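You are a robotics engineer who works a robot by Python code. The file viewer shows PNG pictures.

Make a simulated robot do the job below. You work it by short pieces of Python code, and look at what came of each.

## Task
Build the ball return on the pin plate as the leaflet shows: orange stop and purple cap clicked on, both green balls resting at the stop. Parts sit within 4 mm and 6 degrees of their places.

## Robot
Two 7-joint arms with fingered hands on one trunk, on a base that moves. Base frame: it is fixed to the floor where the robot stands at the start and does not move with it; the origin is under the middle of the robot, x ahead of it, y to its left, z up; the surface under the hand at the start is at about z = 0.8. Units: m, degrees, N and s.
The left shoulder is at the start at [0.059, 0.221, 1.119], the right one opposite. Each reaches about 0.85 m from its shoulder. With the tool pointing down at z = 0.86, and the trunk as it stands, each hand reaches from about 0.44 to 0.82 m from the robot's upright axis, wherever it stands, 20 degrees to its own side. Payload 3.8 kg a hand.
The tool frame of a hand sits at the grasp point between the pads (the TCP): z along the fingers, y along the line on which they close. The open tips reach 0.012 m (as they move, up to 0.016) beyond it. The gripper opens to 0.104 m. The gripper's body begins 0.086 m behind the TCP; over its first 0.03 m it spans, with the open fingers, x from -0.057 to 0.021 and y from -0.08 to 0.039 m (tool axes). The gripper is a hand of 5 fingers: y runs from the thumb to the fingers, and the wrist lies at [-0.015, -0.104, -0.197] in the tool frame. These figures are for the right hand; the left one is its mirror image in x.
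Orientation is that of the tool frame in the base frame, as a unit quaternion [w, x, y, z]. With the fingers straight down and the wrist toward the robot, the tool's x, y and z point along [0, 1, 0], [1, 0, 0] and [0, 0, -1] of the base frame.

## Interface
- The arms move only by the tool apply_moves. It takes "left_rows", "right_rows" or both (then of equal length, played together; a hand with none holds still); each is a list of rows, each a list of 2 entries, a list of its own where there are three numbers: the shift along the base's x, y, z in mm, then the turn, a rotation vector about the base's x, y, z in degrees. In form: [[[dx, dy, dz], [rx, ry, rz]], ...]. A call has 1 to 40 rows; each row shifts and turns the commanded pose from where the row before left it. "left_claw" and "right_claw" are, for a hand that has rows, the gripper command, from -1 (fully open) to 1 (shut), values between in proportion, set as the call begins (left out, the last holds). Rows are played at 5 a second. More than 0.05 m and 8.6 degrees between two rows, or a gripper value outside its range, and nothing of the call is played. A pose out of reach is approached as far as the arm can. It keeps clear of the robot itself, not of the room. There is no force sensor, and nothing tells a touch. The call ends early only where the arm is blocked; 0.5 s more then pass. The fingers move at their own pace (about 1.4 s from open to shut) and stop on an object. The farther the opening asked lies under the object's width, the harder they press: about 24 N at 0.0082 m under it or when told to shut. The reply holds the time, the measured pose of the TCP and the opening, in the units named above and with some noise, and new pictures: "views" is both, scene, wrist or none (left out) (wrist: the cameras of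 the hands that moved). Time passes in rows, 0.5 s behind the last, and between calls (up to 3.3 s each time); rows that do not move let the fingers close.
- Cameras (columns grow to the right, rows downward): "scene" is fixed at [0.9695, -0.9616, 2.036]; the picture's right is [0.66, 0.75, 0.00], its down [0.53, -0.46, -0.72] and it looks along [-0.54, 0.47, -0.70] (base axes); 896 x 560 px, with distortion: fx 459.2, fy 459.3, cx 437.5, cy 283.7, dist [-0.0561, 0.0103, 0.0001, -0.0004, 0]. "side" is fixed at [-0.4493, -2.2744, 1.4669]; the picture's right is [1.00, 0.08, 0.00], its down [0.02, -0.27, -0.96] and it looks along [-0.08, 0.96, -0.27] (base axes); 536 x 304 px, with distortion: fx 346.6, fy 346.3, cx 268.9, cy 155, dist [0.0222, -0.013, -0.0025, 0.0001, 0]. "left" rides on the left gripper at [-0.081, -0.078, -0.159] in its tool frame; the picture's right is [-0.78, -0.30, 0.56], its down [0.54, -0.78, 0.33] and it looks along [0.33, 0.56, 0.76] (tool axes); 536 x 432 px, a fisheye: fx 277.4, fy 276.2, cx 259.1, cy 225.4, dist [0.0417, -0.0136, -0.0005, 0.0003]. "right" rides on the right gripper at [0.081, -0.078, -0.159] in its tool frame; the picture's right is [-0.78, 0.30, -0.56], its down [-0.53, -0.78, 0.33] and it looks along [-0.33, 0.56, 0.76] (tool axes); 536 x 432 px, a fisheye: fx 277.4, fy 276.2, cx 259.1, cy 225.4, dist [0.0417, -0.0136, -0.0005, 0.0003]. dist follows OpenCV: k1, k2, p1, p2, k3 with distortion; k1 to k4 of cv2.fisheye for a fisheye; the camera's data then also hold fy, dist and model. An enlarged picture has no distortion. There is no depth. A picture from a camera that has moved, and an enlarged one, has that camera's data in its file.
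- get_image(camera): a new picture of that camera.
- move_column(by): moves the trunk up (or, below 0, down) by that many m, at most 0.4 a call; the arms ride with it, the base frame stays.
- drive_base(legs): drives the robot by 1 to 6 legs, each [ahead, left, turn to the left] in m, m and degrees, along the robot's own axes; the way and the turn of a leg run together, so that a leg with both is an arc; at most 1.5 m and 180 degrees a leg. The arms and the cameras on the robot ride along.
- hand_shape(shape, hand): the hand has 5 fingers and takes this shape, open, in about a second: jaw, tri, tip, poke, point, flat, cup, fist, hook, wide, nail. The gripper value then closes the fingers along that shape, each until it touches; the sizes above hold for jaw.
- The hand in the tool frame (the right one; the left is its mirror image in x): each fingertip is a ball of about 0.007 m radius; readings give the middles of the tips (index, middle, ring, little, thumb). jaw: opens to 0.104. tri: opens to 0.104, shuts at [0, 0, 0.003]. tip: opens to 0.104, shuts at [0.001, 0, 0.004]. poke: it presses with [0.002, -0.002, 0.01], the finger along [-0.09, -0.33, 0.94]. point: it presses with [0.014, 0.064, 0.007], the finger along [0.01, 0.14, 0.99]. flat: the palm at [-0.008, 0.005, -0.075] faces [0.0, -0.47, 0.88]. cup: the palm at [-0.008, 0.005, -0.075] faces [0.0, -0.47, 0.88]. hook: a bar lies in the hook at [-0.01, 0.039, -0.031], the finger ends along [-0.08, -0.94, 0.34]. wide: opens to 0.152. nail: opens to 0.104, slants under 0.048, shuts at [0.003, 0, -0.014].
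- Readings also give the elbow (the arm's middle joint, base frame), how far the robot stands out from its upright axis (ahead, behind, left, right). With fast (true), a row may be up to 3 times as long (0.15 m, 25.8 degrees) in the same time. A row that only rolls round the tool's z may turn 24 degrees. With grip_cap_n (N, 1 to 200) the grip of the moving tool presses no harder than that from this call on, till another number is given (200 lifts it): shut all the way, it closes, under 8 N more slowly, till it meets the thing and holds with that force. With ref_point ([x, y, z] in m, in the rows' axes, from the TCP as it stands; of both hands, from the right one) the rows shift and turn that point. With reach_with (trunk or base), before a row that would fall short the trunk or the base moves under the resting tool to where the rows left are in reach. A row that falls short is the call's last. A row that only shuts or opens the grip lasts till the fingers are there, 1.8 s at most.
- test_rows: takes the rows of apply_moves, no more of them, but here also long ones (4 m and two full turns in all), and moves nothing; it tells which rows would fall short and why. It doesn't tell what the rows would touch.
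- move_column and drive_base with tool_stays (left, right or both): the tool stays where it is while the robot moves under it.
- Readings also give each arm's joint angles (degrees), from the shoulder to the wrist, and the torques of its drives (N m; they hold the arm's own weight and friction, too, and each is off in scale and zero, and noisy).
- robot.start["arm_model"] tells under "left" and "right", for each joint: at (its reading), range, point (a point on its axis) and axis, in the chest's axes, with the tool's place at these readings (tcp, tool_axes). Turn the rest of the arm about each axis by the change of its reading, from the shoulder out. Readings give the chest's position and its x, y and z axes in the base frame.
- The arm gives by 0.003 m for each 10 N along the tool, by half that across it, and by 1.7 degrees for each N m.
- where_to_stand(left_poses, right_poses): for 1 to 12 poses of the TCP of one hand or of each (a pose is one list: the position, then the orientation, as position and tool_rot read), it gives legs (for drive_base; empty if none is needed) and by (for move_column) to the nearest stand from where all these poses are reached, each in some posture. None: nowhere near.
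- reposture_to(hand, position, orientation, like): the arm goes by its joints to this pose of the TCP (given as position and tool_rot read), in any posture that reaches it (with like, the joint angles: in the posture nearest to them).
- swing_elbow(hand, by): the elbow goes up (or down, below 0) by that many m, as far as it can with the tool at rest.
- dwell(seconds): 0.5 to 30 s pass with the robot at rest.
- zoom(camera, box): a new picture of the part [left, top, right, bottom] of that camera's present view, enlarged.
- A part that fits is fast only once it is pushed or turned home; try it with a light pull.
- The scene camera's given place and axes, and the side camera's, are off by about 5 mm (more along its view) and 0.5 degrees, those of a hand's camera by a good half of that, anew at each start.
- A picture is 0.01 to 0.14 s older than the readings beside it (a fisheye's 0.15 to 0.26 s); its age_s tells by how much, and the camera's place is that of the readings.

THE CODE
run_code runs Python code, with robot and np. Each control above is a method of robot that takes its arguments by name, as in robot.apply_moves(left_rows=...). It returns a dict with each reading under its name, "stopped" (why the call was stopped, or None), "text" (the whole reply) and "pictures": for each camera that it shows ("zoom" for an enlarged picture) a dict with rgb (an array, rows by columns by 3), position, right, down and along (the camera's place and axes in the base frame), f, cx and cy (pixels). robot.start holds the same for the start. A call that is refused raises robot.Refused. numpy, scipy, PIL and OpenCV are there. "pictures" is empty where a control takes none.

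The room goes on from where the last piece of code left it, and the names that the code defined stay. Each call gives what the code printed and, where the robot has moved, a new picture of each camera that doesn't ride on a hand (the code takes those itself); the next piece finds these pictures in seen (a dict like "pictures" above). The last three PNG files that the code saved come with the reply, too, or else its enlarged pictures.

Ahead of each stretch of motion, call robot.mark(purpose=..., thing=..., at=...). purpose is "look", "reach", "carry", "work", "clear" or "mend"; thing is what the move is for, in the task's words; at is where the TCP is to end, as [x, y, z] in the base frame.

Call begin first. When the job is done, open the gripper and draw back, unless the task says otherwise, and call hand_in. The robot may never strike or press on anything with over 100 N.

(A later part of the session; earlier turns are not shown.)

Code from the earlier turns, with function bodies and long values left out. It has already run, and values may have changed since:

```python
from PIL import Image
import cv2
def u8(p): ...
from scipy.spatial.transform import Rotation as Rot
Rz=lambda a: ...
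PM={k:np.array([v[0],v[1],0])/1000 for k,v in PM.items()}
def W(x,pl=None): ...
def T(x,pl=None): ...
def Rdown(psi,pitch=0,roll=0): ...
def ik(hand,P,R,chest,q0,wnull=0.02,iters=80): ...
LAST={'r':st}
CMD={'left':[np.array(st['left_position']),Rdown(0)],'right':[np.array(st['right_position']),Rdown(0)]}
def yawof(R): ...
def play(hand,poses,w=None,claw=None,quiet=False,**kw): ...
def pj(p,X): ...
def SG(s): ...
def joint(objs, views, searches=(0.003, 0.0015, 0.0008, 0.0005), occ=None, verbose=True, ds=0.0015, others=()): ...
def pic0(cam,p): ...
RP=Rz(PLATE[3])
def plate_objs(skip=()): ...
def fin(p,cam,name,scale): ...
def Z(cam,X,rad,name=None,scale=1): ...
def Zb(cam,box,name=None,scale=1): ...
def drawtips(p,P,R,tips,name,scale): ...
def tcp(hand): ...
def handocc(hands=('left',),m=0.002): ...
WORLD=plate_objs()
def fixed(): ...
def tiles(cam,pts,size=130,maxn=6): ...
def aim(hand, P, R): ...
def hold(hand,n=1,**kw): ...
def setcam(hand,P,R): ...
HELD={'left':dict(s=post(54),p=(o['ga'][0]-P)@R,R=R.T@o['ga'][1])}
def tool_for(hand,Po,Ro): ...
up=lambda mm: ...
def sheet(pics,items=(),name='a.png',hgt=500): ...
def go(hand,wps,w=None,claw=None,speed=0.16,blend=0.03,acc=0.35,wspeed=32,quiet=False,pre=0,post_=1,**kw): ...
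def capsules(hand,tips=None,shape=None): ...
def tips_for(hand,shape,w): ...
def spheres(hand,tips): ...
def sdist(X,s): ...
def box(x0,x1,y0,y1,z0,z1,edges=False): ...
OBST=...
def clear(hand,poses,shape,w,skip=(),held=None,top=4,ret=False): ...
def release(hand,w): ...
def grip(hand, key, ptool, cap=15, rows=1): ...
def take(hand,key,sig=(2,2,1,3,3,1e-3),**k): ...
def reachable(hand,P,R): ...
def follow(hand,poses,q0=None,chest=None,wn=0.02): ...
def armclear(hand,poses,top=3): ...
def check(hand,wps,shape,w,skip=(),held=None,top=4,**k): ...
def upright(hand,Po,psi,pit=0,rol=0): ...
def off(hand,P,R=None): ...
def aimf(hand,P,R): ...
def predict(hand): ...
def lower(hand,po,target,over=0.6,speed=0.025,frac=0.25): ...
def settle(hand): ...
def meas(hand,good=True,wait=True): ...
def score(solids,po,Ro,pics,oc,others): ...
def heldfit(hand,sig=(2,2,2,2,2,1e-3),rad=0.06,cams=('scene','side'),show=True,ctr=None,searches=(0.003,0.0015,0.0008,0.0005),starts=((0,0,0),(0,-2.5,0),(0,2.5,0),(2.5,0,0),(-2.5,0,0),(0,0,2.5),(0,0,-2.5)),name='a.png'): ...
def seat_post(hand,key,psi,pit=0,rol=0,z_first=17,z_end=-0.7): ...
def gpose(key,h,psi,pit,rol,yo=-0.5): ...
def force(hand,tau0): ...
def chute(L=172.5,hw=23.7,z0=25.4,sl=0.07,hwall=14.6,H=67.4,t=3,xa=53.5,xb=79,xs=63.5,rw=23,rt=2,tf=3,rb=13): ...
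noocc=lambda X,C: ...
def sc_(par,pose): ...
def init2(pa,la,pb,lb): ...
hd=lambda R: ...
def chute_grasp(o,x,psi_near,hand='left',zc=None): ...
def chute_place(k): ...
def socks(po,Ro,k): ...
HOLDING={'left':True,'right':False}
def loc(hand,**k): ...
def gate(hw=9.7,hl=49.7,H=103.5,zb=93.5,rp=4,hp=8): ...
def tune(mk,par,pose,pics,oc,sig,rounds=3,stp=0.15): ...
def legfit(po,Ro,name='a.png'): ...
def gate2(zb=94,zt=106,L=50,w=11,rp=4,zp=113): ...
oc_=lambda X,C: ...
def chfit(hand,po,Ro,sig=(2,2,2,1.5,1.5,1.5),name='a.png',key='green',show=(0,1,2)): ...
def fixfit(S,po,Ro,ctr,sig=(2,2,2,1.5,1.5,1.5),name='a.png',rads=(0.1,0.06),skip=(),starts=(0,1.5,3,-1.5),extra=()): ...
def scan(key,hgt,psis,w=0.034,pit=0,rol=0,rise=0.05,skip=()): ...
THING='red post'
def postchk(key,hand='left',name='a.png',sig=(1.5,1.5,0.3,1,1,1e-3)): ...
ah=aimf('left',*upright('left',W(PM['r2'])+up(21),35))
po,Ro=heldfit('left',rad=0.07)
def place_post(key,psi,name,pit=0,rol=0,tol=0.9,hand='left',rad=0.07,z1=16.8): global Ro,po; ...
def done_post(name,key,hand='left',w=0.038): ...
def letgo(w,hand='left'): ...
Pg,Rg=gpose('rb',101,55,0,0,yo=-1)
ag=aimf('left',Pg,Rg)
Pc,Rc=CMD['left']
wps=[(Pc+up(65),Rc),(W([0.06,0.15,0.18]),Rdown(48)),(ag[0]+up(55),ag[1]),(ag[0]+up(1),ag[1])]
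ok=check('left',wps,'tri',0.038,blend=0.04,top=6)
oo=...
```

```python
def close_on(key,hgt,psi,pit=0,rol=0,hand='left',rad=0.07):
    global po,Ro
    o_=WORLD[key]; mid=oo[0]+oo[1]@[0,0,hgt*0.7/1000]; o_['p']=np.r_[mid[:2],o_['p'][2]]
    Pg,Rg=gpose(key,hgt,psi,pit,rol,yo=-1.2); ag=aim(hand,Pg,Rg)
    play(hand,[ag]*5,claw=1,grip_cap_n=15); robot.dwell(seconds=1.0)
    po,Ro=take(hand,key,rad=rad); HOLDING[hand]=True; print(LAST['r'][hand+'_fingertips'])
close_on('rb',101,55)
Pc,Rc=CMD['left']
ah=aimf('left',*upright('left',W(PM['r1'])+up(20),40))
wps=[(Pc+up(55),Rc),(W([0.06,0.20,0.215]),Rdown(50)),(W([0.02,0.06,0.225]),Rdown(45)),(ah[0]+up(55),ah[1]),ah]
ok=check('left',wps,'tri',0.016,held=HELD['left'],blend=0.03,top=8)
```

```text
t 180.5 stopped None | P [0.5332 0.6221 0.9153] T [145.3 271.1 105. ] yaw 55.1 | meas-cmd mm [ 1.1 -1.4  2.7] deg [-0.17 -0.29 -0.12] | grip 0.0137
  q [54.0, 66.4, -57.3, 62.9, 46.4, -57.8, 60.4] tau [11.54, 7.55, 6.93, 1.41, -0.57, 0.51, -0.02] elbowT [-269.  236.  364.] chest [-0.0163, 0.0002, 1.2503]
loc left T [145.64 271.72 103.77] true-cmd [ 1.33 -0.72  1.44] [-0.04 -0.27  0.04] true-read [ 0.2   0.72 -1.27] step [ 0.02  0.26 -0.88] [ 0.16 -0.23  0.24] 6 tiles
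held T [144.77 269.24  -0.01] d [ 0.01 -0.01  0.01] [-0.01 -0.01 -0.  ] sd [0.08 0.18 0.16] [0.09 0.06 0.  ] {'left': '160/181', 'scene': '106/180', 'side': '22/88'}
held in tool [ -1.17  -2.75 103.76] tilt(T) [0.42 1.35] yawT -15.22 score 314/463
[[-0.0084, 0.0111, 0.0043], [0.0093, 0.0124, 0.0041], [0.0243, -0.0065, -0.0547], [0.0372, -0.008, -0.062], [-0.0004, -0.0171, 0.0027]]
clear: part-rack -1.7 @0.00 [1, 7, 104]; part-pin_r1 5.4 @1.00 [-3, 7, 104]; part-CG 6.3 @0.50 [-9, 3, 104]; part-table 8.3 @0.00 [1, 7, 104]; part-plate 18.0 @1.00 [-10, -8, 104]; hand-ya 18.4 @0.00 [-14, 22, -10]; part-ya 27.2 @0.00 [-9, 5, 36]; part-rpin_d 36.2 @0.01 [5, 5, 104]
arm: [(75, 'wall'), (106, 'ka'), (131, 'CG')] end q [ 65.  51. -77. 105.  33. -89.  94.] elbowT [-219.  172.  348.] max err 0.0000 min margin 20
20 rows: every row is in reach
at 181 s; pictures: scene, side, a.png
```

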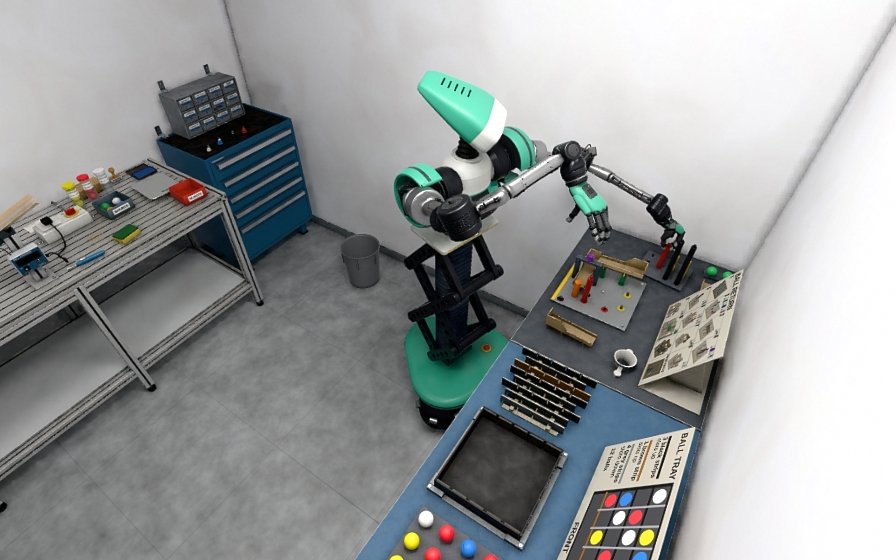

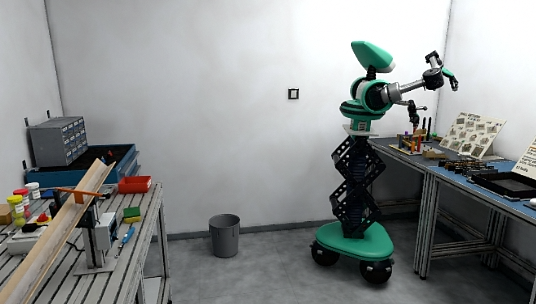

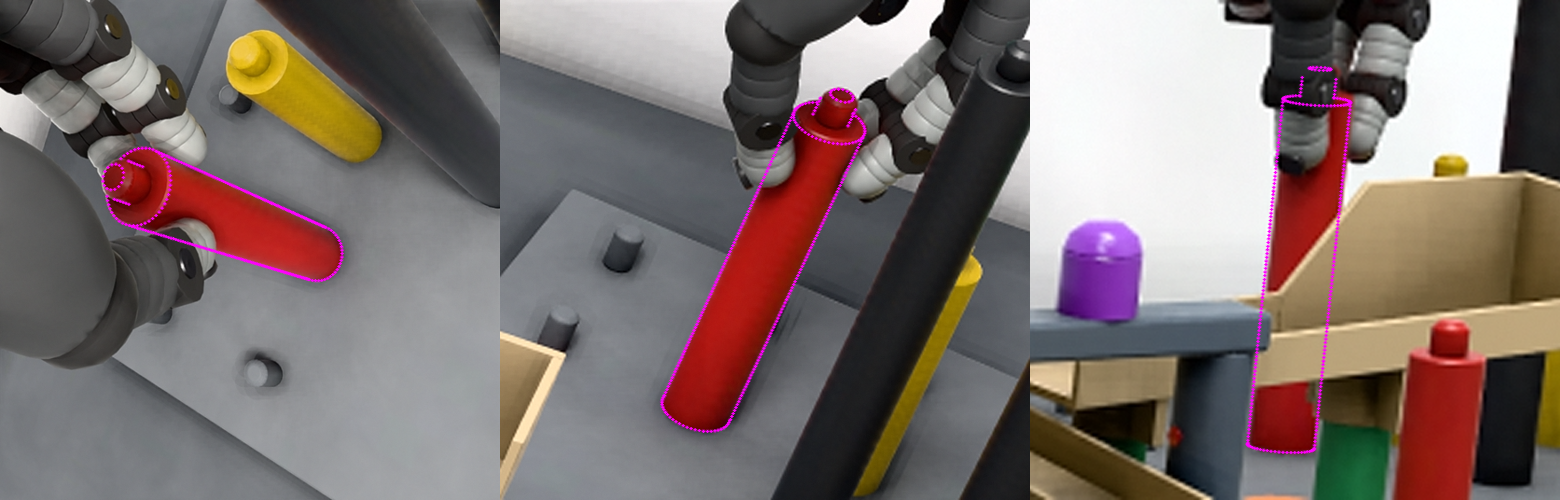

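```python
wps=[(Pc+up(60),Rc),(W([0.075,0.19,0.245]),Rdown(50)),(W([0.04,0.05,0.25]),Rdown(45)),(ah[0]+up(60),ah[1]),ah]
ok=check('left',wps,'tri',0.016,held=HELD['left'],blend=0.035,top=8)
robot.mark(purpose='carry',thing=THING,at=(ah[0]-up(20)).tolist())
r=go('left',wps,blend=0.035,speed=0.16,post_=0)
P,R=meas('left')
po,Ro=heldfit('left',rad=0.07,name='c.png'); d=(po-W(PM['r1']))@RP*1000; print('foot off',d.round(2))
if np.hypot(*d[:2])<8 and d[2]>16: place_post('r1',40,'R1')
```

```text
clear: part-rack -1.7 @0.00 [1, 7, 104]; part-pin_r1 5.4 @1.00 [-3, 7, 104]; part-table 8.3 @0.00 [1, 7, 104]; part-plate 18.0 @1.00 [-10, -8, 104]; hand-ya 18.4 @0.00 [-14, 22, -10]; part-CG 21.1 @0.47 [-11, -1, 104]; part-ya 27.2 @0.00 [-9, 5, 36]; hand-ka 34.3 @0.19 [-14, 22, -10]
arm: [(83, 'wall'), (106, 'ka'), (131, 'CG')] end q [ 67.  52. -79. 105.  34. -89.  95.] elbowT [-217.  172.  354.] max err 0.0000 min margin 20
20 rows: every row is in reach
t 185.9 stopped None | P [0.5188 0.2483 0.9334] T [ 33.3 -85.8 123.1] yaw 40.0 | meas-cmd mm [-0.7 -0.6  1.3] deg [0.1  0.01 0.04] | grip 0.0117
  q [58.0, 50.1, -67.9, 106.3, 29.1, -92.1, 90.5] tau [13.87, 2.86, 7.93, 3.06, -0.72, -0.05, -0.03] elbowT [-223.  173.  323.] chest [-0.0136, 0.0002, 1.2481]
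loc left T [ 34.63 -86.06 123.37] true-cmd [ 0.7  -0.45  1.5 ] [ 0.03 -0.15 -0.06] true-read [1.18 0.45 1.23] step [-0.04 -0.39  0.36] [ 0.2  -0.14 -0.04] 6 tiles
held T [ 34.78 -88.2   20.71] d [ 0.05 -0.14  0.04] [-0.06 -0.04 -0.  ] sd [0.07 0.17 0.17] [0.11 0.06 0.  ] {'left': '90/175', 'scene': '117/186', 'side': '61/164'}
held in tool [ -3.32  -3.79 102.56] tilt(T) [-0.07  0.95] yawT -30.50 score 325/546
foot off [-0.22 -3.2  20.71]
t 187.2 stopped None | P [0.5185 0.2497 0.9292] T [ 33.3 -84.4 118.9] yaw 39.8 | meas-cmd mm [-0.9 -0.7  1. ] deg [-0.14 -0.24 -0.26] | grip 0.0116
  q [57.8, 49.8, -68.2, 105.8, 28.4, -92.1, 90.4] tau [13.33, 1.9, 7.53, 2.65, -0.8, 0.11, -0.1] elbowT [-227.  171.  324.] chest [-0.0138, 0.0003, 1.2484]
loc left T [ 35.61 -84.86 119.7 ] true-cmd [ 1.37 -0.57  1.71] [-0.12 -0.31 -0.09] true-read [2.21 0.26 0.86] step [0.86 0.04 0.35] [-0.15 -0.17 -0.03] 5 tiles
held T [ 35.76 -85.21  17.18] d [ 0.03 -0.05  0.04] [-0.01 -0.01  0.  ] sd [0.08 0.16 0.2 ] [0.12 0.06 0.  ] {'left': '112/176', 'scene': '102/183', 'side': '74/171'}
held in tool [ -2.9   -3.68 102.41] tilt(T) [-0.12 -0.08] yawT -30.48 score 336/546
foot off [ 0.76 -0.21 17.18]
t 188.9 stopped None | P [0.5187 0.2496 0.9127] T [ 33.5 -84.6 102.4] yaw 39.9 | meas-cmd mm [ 0.1 -0.8  2.4] deg [-0.19 -0.35 -0.11] | grip 0.0117
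  q [56.3, 49.4, -68.9, 104.6, 26.9, -90.4, 91.2] tau [11.64, 2.33, 6.78, 2.74, -0.51, 0.13, -0.04] elbowT [-230.  169.  320.] chest [-0.0163, -0.0012, 1.2491]
loc left T [ 34.9  -84.46 103.21] true-cmd [ 1.37 -0.38  3.21] [-0.19 -0.45 -0.15] true-read [1.42 0.56 0.77] step [0.1  0.19 1.  ] [-0.13 -0.22 -0.08] 6 tiles
force [ 1.2 -0.1  2.4]
held T [ 34.79 -85.25   0.78] d [-0.    0.02 -0.  ] [0. 0. 0.] sd [0.07 0.15 0.18] [0.09 0.06 0.  ] {'left': '106/178', 'scene': '111/185', 'side': '59/152'}
held in tool [ -2.92  -4.19 102.3 ] tilt(T) [0.07 0.28] yawT -30.55 score 329/529
seated off [-0.21 -0.25  0.78]
at 189 s; pictures: scene, side, c.png, b.png, a.png
```

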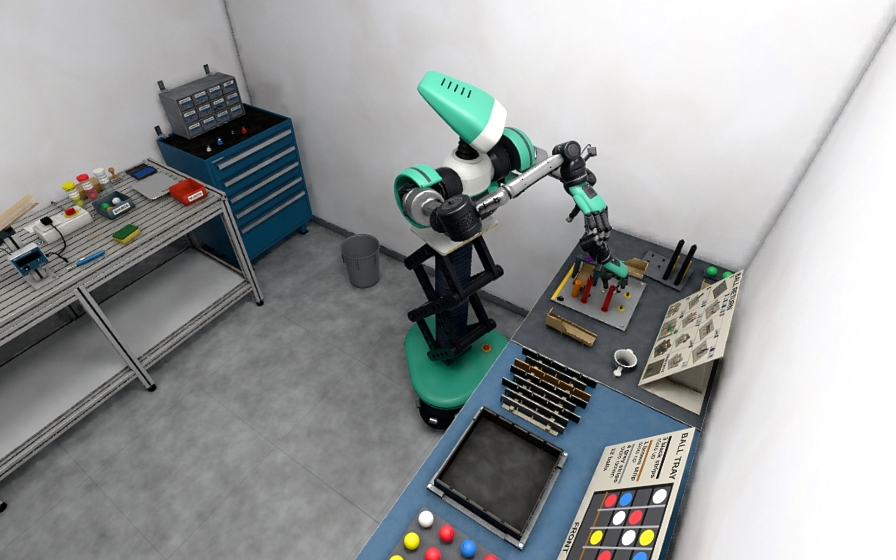

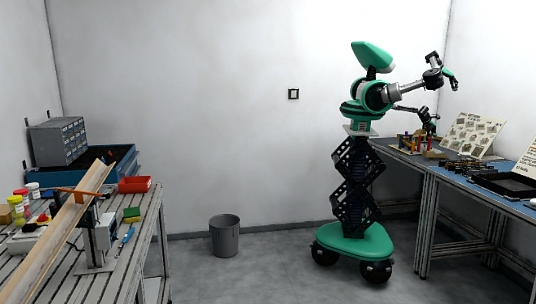

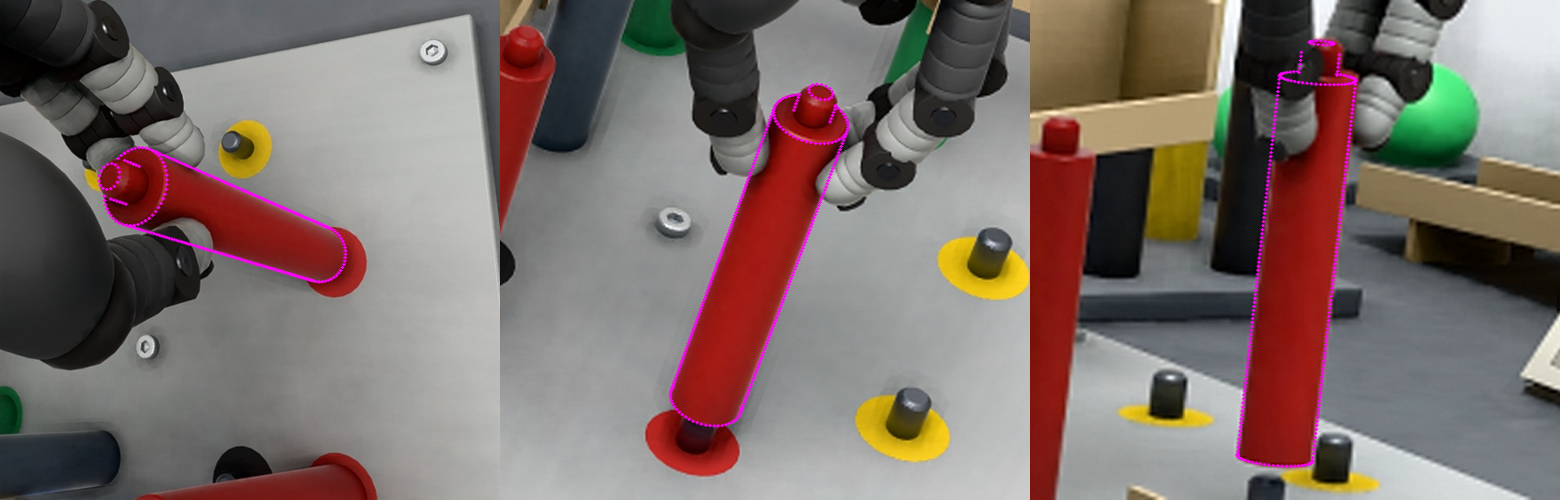

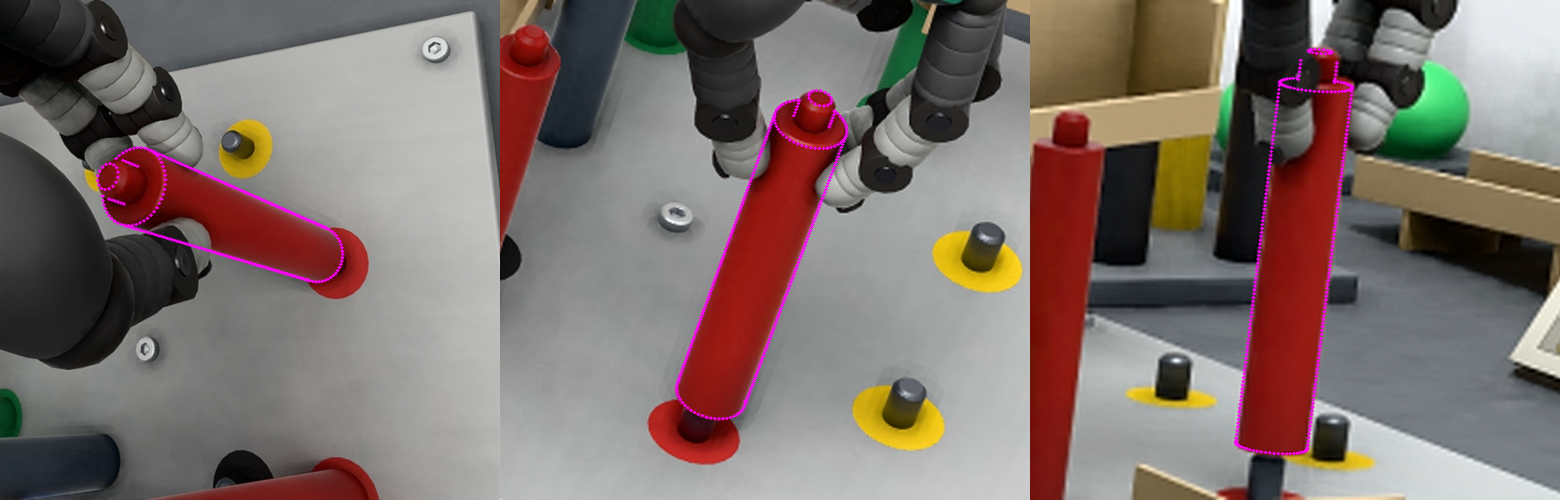

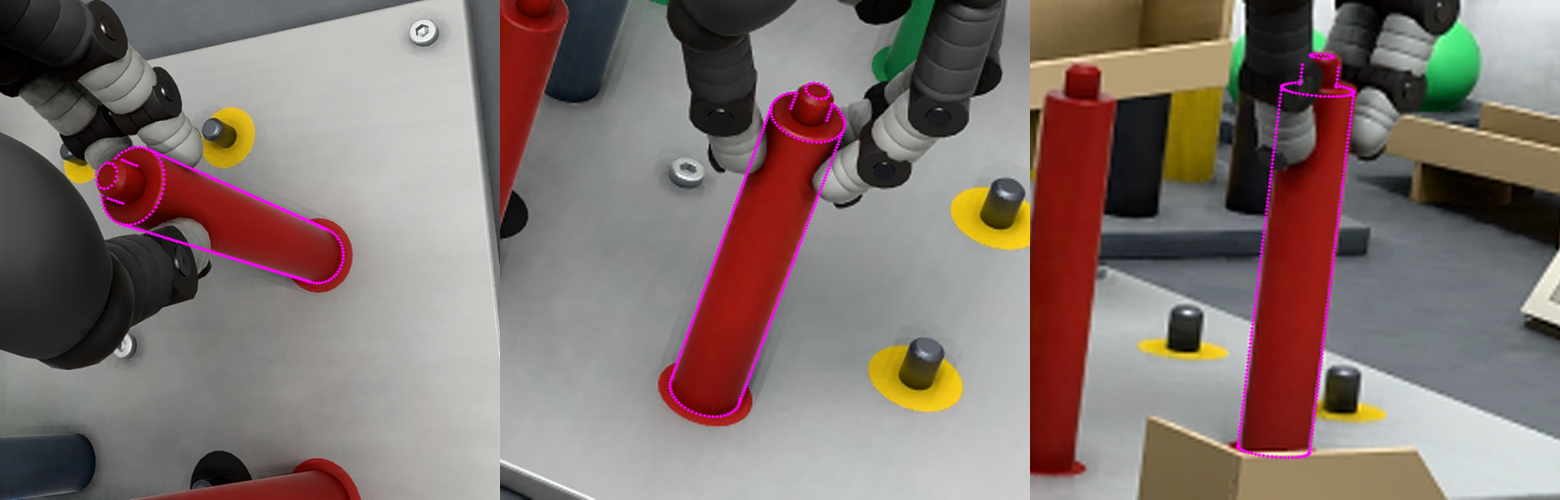

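```python
done_post('R1','r1')
for pit,rol in ((0,0),(-15,0),(0,15),(0,-15)):
    print(pit,rol)
    scan('ya',72,(-45,-30,-15,0,15,30,45),w=0.034,pit=pit,rol=rol)
print({k:v for k,v in LAST['r'].items() if 'stand' in k or 'out' in k or 'extent' in k}); print(LAST['r']['text'])
```

```text
0 0
ya -45 [('ka', -2.2), ('kb', 5.8), ('yb', 6.4)] q [92, 58, -7, 8, 89, -98, -93] err 0.497
ya -30 [('yb', -3.6), ('ka', 7.8), ('kb', 11.1)] q [71, 54, -9, 22, 80, -76, -77] err 0.257
ya -15 [('yb', -7.3), ('kb', 10.5), ('ka', 14.7)] q [71, 43, -16, 19, 62, -62, -67] err 0.145
ya 0 [('yb', -7.3), ('kb', 15.2), ('ka', 19.6)] q [70, 46, -15, 7, 63, -58, -53] err 0.060
ya 15 [('yb', -4.2), ('ka', 21.0), ('kb', 23.9)] q [61, 42, -14, 17, 51, -48, -29] err 0.000
ya 30 [('yb', -5.5), ('ka', 13.7), ('kb', 32.9)] q [51, 44, -16, 34, 40, -49, 3] err 0.000
ya 45 [('yb', -3.2), ('ka', 6.8), ('kb', 37.9)] q [51, 44, -21, 37, 29, -53, 27] err 0.000
-15 0
ya -45 [('wall', -2.5), ('ka', 3.0), ('yb', 8.3)] q [74, 61, 10, 20, 113, -94, -82] err 0.602
ya -30 [('yb', 1.9), ('ka', 7.6), ('wall', 18.3)] q [67, 51, -5, 22, 89, -72, -87] err 0.238
ya -15 [('yb', -1.8), ('ka', 14.6), ('kb', 20.4)] q [60, 48, -3, 21, 85, -60, -76] err 0.141
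ya 0 [('yb', 0.5), ('ka', 19.6), ('kb', 21.3)] q [47, 45, -1, 27, 75, -46, -60] err 0.000
ya 15 [('yb', 3.2), ('ka', 18.6), ('kb', 25.7)] q [33, 47, -3, 48, 59, -37, -22] err 0.000
ya 30 [('yb', 1.9), ('ka', 16.6), ('kb', 32.3)] q [30, 48, -9, 56, 33, -37, 18] err 0.000
ya 45 [('yb', 3.2), ('ka', 11.0), ('kb', 37.2)] q [33, 48, -16, 58, 14, -45, 47] err 0.000
0 15
ya -45 [('ka', -11.0), ('kb', 6.1), ('yb', 10.1)] q [69, 54, -12, 21, 85, -73, -91] err 0.244
ya -30 [('ka', -11.1), ('yb', 0.7), ('kb', 6.7)] q [74, 36, -17, 8, 66, -53, -98] err 0.157
ya -15 [('ka', -8.1), ('yb', -4.2), ('kb', 7.0)] q [58, 43, -13, 21, 61, -50, -67] err 0.000
ya 0 [('yb', -6.4), ('ka', -5.0), ('kb', 7.2)] q [49, 45, -14, 37, 48, -48, -36] err 0.000
ya 15 [('yb', -5.9), ('ka', -5.3), ('kb', 7.3)] q [48, 45, -19, 41, 35, -49, -9] err 0.000
ya 30 [('ka', -9.3), ('yb', -7.5), ('kb', 10.2)] q [52, 43, -25, 38, 24, -52, 13] err 0.000
ya 45 [('ka', -15.8), ('yb', -6.6), ('kb', 13.2)] q [61, 38, -31, 26, 15, -55, 30] err 0.000
0 -15
ya -45 [('yb', 3.0), ('ka', 4.8), ('kb', 7.8)] q [89, 33, -25, 10, 34, -77, -110] err 0.393
ya -30 [('yb', -6.2), ('ka', 12.6), ('kb', 13.0)] q [76, 36, -19, 18, 41, -75, -85] err 0.259
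ya -15 [('yb', -11.4), ('kb', 16.9), ('ka', 21.3)] q [73, 60, 10, 20, 108, -91, -53] err 0.609
ya 0 [('yb', -8.5), ('kb', 22.8), ('ka', 28.8)] q [74, 52, -7, 18, 75, -71, -49] err 0.254
ya 15 [('yb', -2.8), ('kb', 29.9), ('ka', 35.5)] q [66, 43, -15, 18, 66, -54, -37] err 0.119
ya 30 [('yb', -1.9), ('ka', 30.4), ('kb', 38.4)] q [63, 43, -10, 11, 56, -46, -19] err 0.000
ya 45 [('yb', 1.7), ('ka', 22.7), ('kb', 46.7)] q [44, 46, -11, 39, 44, -47, 21] err 0.000
{'stands out': [0.561, 0.316, 0.5, 0.359]}
t: 189.4
left_position: [0.5186, 0.2495, 0.9127]
left_tool_rot: [-0.003, 0.423, 0.906, 0.021]
left_grip_width: 0.0117
left_shape: tri
left_fingertips: [[-0.0084, 0.0111, 0.0043], [0.0083, 0.012, 0.0039], [0.0253, -0.0042, -0.0659], [0.037, -0.0052, -0.0703], [-0.0001, -0.015, 0.003]]
left_joint angles: [56.3, 49.4, -68.8, 104.6, 26.9, -90.4, 91.2]
left_joint torques: [11.74, 2.59, 6.48, 2.94, -0.51, 0.08, -0.07]
left_elbow: [0.1975, 0.425, 1.1298]
right_position: [0.4782, 0.0209, 1.2707]
right_tool_rot: [0.0, 0.706, 0.708, 0.002]
right_grip_width: 0.1037
right_shape: jaw
right_fingertips: [[0.0063, 0.0581, 0.0026], [-0.0114, 0.0584, 0.0043], [-0.028, 0.0586, 0.0009], [-0.0427, 0.0568, -0.0189], [0.0004, -0.059, 0.0023]]
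right_joint angles: [113.2, 19.5, -76.0, 92.6, -105.5, 98.5, -110.0]
right_joint torques: [15.17, 0.02, 10.1, -2.68, -0.84, -0.24, -0.01]
right_elbow: [0.287, -0.2932, 1.3515]
trunk travel left (down, up): [-0.32, 0.136]
robot x, y, heading: [-0.0019, 0.0015, -0.1]
stands out: [0.561, 0.316, 0.5, 0.359]
chest position: [-0.0163, -0.0011, 1.249]
chest axes: [[0.9987, 0.0, -0.0509], [0.0, 1.0, 0.0], [0.0509, 0.0, 0.9987]]
at 189 s; pictures: none, as the robot has not moved
```

```python
def hclear(Pg,Rg,w,skip,rise=0.06,hand='left',n=3,held=None):
    s_=clear(hand,[(Pg+[0,0,rise],Rg),(Pg,Rg)],'tri',w,skip=skip,ret=True,held=held); return [(k[1],round(float(v[0])*1000,1)) for k,v in s_[:n]]
print('yb first')
for rol in (0,-10,-20):
    for psi in (15,30,45,60,75): print(' ',psi,rol,hclear(*gpose('yb',72,psi,0,rol),0.036,('yb',)))
print('ya first')
for rol in (-10,-20,-30):
    for psi in (45,60,75): print(' ',psi,rol,hclear(*gpose('ya',72,psi,0,rol),0.036,('ya',)))
def cg(o,x,psi_near,rol=0):
    P_,R_=chute_grasp(o,x,psi_near); c_=P_+R_@np.array([0,-0.001,0.003]); R2=R_@Rot.from_euler('y',rol,degrees=True).as_matrix(); return c_-R2@np.array([0,-0.001,0.003]),R2
print('D')
for x in (70,88):
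    for rol in (0,10,15,20,25,30): print(' ',x,rol,hclear(*cg(WORLD['cD'],x,15,rol),0.062,('ya','yb'),n=4))
c=W([0.34,0.19,0.02]); sheet([Z('scene',c,0.15),Z('side',c,0.15)],[(WORLD['cD']['s'],WORLD['cD']['p'],WORLD['cD']['R'])],'a.png',hgt=700)
```

```text
yb first
  15 0 [('ya', -2.0), ('ka', 18.0), ('kb', 21.4)]
  30 0 [('ya', 0.8), ('ka', 3.5), ('kb', 14.2)]
  45 0 [('ka', -10.1), ('ya', 6.3), ('kb', 7.2)]
  60 0 [('ka', -19.2), ('kb', 1.2), ('ya', 14.3)]
  75 0 [('ka', -19.9), ('kb', -5.2), ('ya', 18.5)]
  15 -10 [('ya', -2.9), ('ka', 28.9), ('kb', 36.2)]
  30 -10 [('ya', -1.4), ('ka', 21.2), ('kb', 29.9)]
  45 -10 [('ya', 3.0), ('ka', 9.1), ('kb', 21.4)]
  60 -10 [('ka', -7.1), ('ya', 10.8), ('kb', 12.7)]
  75 -10 [('ka', -20.5), ('kb', 4.9), ('ya', 12.0)]
  15 -20 [('ya', -3.0), ('ka', 32.1), ('kb', 36.7)]
  30 -20 [('ya', -3.5), ('ka', 24.3), ('kb', 31.0)]
  45 -20 [('ya', -0.5), ('ka', 18.6), ('kb', 24.6)]
  60 -20 [('ya', 7.4), ('ka', 9.6), ('kb', 16.1)]
  75 -20 [('ka', -5.2), ('ya', 6.7), ('kb', 7.7)]
ya first
  45 -10 [('yb', -0.1), ('ka', 21.0), ('kb', 46.4)]
  60 -10 [('yb', 7.8), ('ka', 12.3), ('kb', 50.7)]
  75 -10 [('ka', 4.4), ('yb', 16.8), ('kb', 41.3)]
  45 -20 [('yb', 3.2), ('ka', 24.2), ('kb', 47.1)]
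  60 -20 [('yb', 10.8), ('ka', 15.7), ('rpin_a', 51.7)]
  75 -20 [('ka', 7.3), ('yb', 17.5), ('kb', 45.3)]
  45 -30 [('yb', 5.6), ('ka', 24.2), ('kb', 47.7)]
  60 -30 [('yb', 11.3), ('ka', 18.1), ('rpin_a', 50.7)]
  75 -30 [('ka', 10.3), ('yb', 18.1), ('kb', 45.4)]
D
  70 0 [('kb', -20.2), ('cD', 5.0), ('ka', 14.7), ('table', 19.4)]
  70 10 [('kb', 4.8), ('cD', 5.0), ('table', 18.4), ('ka', 34.1)]
  70 15 [('cD', 5.0), ('table', 17.7), ('kb', 18.4), ('leaflet', 28.4)]
  70 20 [('cD', 5.0), ('table', 17.0), ('leaflet', 18.9), ('kb', 31.3)]
  70 25 [('cD', 5.0), ('leaflet', 10.0), ('table', 16.3), ('rack', 42.8)]
  70 30 [('leaflet', 1.9), ('cD', 5.0), ('table', 15.7), ('rack', 42.5)]
  88 0 [('kb', -28.2), ('cD', 5.0), ('ka', 8.8), ('table', 18.2)]
  88 10 [('kb', -11.0), ('cD', 5.0), ('table', 17.2), ('ka', 22.1)]
  88 15 [('kb', 2.0), ('cD', 5.0), ('table', 16.4), ('leaflet', 29.5)]
  88 20 [('cD', 5.0), ('kb', 15.1), ('table', 15.7), ('leaflet', 24.2)]
  88 25 [('cD', 5.0), ('table', 15.0), ('leaflet', 18.5), ('kb', 27.4)]
  88 30 [('cD', 5.0), ('leaflet', 11.5), ('table', 14.4), ('kb', 37.7)]
at 189 s; pictures: a.png
```

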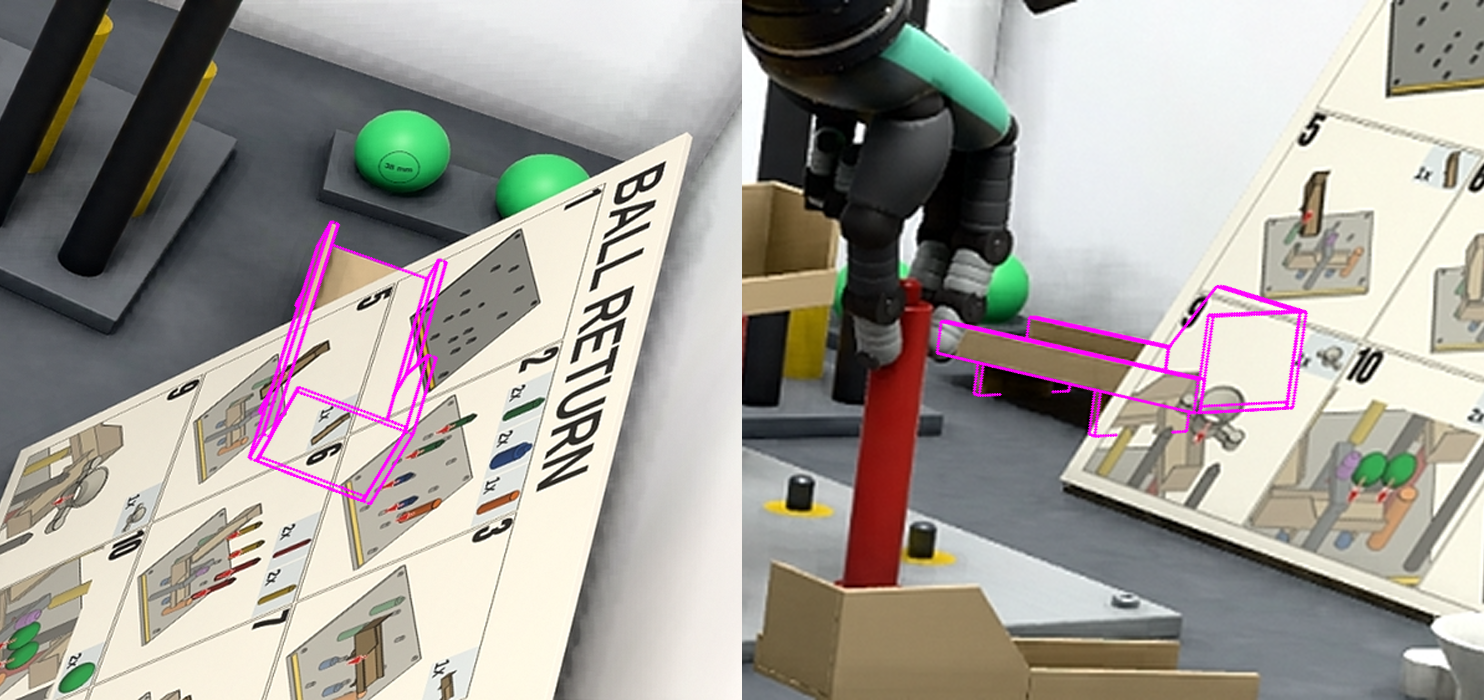

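```python
def chest_at(bx,by,hdg,tr):
    cx=np.interp(tr,[-0.2,0,0.12,0.26],[0.075,0.02,-0.0155,-0.025]); tl=np.radians(np.interp(tr,[-0.2,0,0.12,0.26],[21,9.9,2.9,0.5]))
    Rb=Rz(np.radians(hdg)); return np.array([bx,by,0])+Rb@[cx,0,1.128+tr],Rb@Rot.from_euler('y',tl).as_matrix()
def armdist(pts,skip=()):
    e,f_,w_=pts[3],pts[4],pts[5]
    S=np.array([np.r_[e,0.085],np.r_[f_,0.045],np.r_[w_,0.055]]+[np.r_[f_+(w_-f_)*t,0.04] for t in (.2,.4,.6,.8)]); res=[]
    for k,o_ in list(WORLD.items())+list(OBST.items()):
        if o_.get('flat') or k in skip: continue
        d=np.min([sdist((S[:,:3]-o_['p'])@o_['R'],s) for s in o_['s']],0)-S[:,3]; res.append((round(float(d.min())*1000),k))
    return sorted(res)[0]
def ev(hand,P,R,ch,skip=(),q0=None):
    psi=yawof(R); q0=[45,55,-40,80,40,-65,np.clip(psi+20,-100,120)] if q0 is None else q0
    q,err,marg,pts=ik(hand,P,R,ch,q0,iters=50)
    return ('ERR%.0f '%(err*1000) if err>0.001 else 'ok ')+'q4 %d q6 %d m%d '%(q[3],q[5],marg)+str(armdist(pts,skip))
Dg=cg(WORLD['cD'],88,15,22)
hD=dict(s=WORLD['cD']['s'],p=(WORLD['cD']['p']-Dg[0])@Dg[1],R=Dg[1].T@WORLD['cD']['R']); Pt_,Rt_=chute_place('yellow'); R2=Rt_@hD['R'].T; Dp=(Pt_-R2@hD['p'],R2)
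KP={'ya':gpose('ya',72,60,0,-18),'yb':gpose('yb',72,15,0,-10),'y1':(W([0.085,-0.045,0.075]),Rdown(40,0,-18)),'D':Dg,'Dp':Dp,'Dhi':(Dp[0]+up(110),Dp[1]),
    'k1':(W([-0.047,-0.047,0.2]),Rdown(15)),'k1b':(W([-0.047,-0.047,0.2]),Rdown(-60)),'k2':(W([-0.123,-0.123,0.2]),Rdown(15)),'k2b':(W([-0.123,-0.123,0.2]),Rdown(-60)),
    'ball':(W([0.395,0.351,0.018]),Rdown(25,-30,0))}
for st in [(0,0,0,0),(0.06,0,0,0),(0.10,0.03,0,0.04),(0.12,0.03,0,0.12),(0.10,0.12,0,0.04),(0.10,0.14,10,0.04),(0.1,0.12,0,0.2)]:
    ch=chest_at(*st); print(st,'axis T',(T(np.array([st[0],st[1],0.8]))*1000).round()[:2])
    for k,(P_,R_) in KP.items(): print('    ',k,ev('left',P_,R_,ch,skip=('ya','yb') if k[0]!='y' else ()))
```

```text
(0, 0, 0, 0) axis T [-533. -189.]
     ya ok q4 71 q6 -58 m56 (80, 'ka')
     yb ERR46 q4 6 q6 -60 m4 (72, 'ka')
     y1 ok q4 115 q6 -77 m28 (71, 'CAP')
     D ERR550 q4 13 q6 -82 m1 (-15, 'ka')
     Dp ok q4 108 q6 -97 m17 (71, 'CB')
     Dhi ok q4 106 q6 -102 m12 (136, 'CB')
     k1 ok q4 137 q6 -95 m6 (102, 'wall')
     k1b ok q4 117 q6 -79 m26 (95, 'wall')
     k2 ERR30 q4 143 q6 -102 m1 (144, 'wall')
     k2b ok q4 134 q6 -78 m9 (110, 'wall')
     ball ERR240 q4 19 q6 0 m17 (20, 'rpin_c')
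(0.06, 0, 0, 0) axis T [-475. -205.]
     ya ok q4 85 q6 -46 m54 (80, 'ka')
     yb ok q4 50 q6 -62 m48 (70, 'ka')
     y1 ok q4 128 q6 -74 m15 (80, 'CAP')
     D ok q4 21 q6 -47 m19 (18, 'kb')
     Dp ok q4 122 q6 -99 m15 (83, 'CB')
     Dhi ok q4 119 q6 -105 m9 (143, 'CB')
     k1 ERR60 q4 143 q6 -79 m1 (90, 'wall')
     k1b ok q4 129 q6 -61 m14 (84, 'wall')
     k2 ERR127 q4 143 q6 -105 m1 (139, 'wall')
     k2b ERR32 q4 143 q6 -58 m1 (87, 'wall')
     ball ERR431 q4 9 q6 -28 m7 (-9, 'kb')
(0.1, 0.03, 0, 0.04) axis T [-428. -187.]
     ya ok q4 95 q6 -37 m46 (69, 'wall')
     yb ok q4 66 q6 -50 m64 (70, 'ka')
     y1 ok q4 133 q6 -75 m10 (80, 'CAP')
     D ok q4 47 q6 -53 m45 (18, 'kb')
     Dp ok q4 128 q6 -101 m13 (110, 'CB')
     Dhi ok q4 128 q6 -106 m8 (135, 'wall')
     k1 ERR170 q4 143 q6 -75 m1 (68, 'wall')
     k1b ok q4 139 q6 -51 m4 (63, 'wall')
     k2 ERR187 q4 143 q6 -108 m1 (140, 'wall')
     k2b ERR143 q4 143 q6 -48 m1 (65, 'wall')
     ball ERR207 q4 14 q6 10 m12 (61, 'wall')
(0.12, 0.03, 0, 0.12) axis T [-409. -192.]
     ya ok q4 88 q6 -35 m55 (71, 'wall')
     yb ok q4 57 q6 -44 m55 (70, 'ka')
     y1 ok q4 125 q6 -68 m18 (80, 'CAP')
     D ok q4 23 q6 -37 m21 (18, 'kb')
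     Dp ok q4 122 q6 -94 m20 (124, 'R2')
     Dhi ok q4 128 q6 -102 m12 (135, 'wall')
     k1 ERR183 q4 143 q6 -74 m1 (67, 'wall')
     k1b ok q4 139 q6 -37 m4 (67, 'wall')
     k2 ERR215 q4 143 q6 -112 m1 (134, 'wall')
     k2b ERR150 q4 143 q6 -37 m1 (69, 'wall')
     ball ERR342 q4 10 q6 24 m8 (-26, 'kb')
(0.1, 0.12, 0, 0.04) axis T [-405. -100.]
     ya ok q4 110 q6 -49 m33 (-18, 'wall')
     yb ok q4 87 q6 -43 m56 (-9, 'wall')
     y1 ok q4 133 q6 -92 m10 (68, 'wall')
     D ok q4 63 q6 -63 m51 (12, 'ka')
     Dp ok q4 124 q6 -107 m7 (114, 'wall')
     Dhi ok q4 124 q6 -103 m11 (115, 'wall')
     k1 ERR98 q4 143 q6 -103 m1 (66, 'wall')
     k1b ERR12 q4 143 q6 -70 m1 (6, 'wall')
     k2 ERR58 q4 143 q6 -95 m1 (206, 'wall')
     k2b ERR93 q4 143 q6 -82 m1 (80, 'wall')
     ball ok q4 43 q6 -9 m41 (56, 'wall')
(0.1, 0.14, 10, 0.04) axis T [-399.  -80.]
     ya ok q4 106 q6 -67 m37 (-36, 'wall')
     yb ok q4 83 q6 -58 m56 (-7, 'wall')
     y1 ok q4 124 q6 -95 m19 (66, 'CAP')
     D ok q4 50 q6 -61 m48 (17, 'ka')
     Dp ok q4 114 q6 -106 m8 (116, 'wall')
     Dhi ok q4 114 q6 -99 m15 (118, 'wall')
     k1 ERR10 q4 143 q6 -97 m1 (68, 'wall')
     k1b ok q4 136 q6 -80 m7 (23, 'wall')
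     k2 ok q4 140 q6 -93 m3 (191, 'wall')
     k2b ERR3 q4 143 q6 -83 m1 (87, 'wall')
     ball ok q4 31 q6 -9 m29 (56, 'wall')
(0.1, 0.12, 0, 0.2) axis T [-405. -100.]
     ya ok q4 87 q6 -45 m56 (7, 'wall')
     yb ok q4 62 q6 -34 m60 (41, 'wall')
     y1 ok q4 109 q6 -71 m34 (80, 'CAP')
     D ERR1490 q4 3 q6 -114 m1 (-105, 'wall')
     Dp ok q4 105 q6 -95 m19 (124, 'R2')
     Dhi ok q4 116 q6 -104 m10 (121, 'wall')
     k1 ok q4 142 q6 -98 m1 (66, 'wall')
     k1b ok q4 133 q6 -54 m10 (8, 'wall')
     k2 ERR17 q4 140 q6 -114 m1 (93, 'CB')
     k2b ok q4 141 q6 -67 m2 (60, 'wall')
     ball ERR243 q4 19 q6 6 m17 (45, 'wall')
at 189 s; pictures: none, as the robot has not moved
```

```python
p1=Zb('side',[300,100,480,304]); p2=Zb('scene',[390,200,600,450])
def mk(p,pts,scale):
    im=cv2.resize(u8(p),None,fx=scale,fy=scale,interpolation=cv2.INTER_CUBIC)
    for X,col in pts:
        uv=pj(p,np.array(X))*scale
        for a_ in uv: cv2.circle(im,(int(a_[0]),int(a_[1])),2,col,-1)
    return im
zz=np.arange(0,1.2,0.05)
pts=[([[0,0,z_] for z_ in zz],(255,0,0)),([[0.1,0,z_] for z_ in zz],(255,128,0)),([[0.2,0,z_] for z_ in zz],(255,255,0)),([W([-0.193,v_,-0.01]) for v_ in np.arange(-0.6,0.45,0.05)],(255,0,255)),([W([-0.193,v_,-0.8103]) for v_ in np.arange(-0.6,0.45,0.05)],(0,255,255))]
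Image.fromarray(mk(p1,pts,1000/p1['rgb'].shape[0])).save('a.png'); Image.fromarray(mk(p2,pts,1000/p2['rgb'].shape[0])).save('b.png')
```

```text
at 189 s; pictures: a.png, b.png
```

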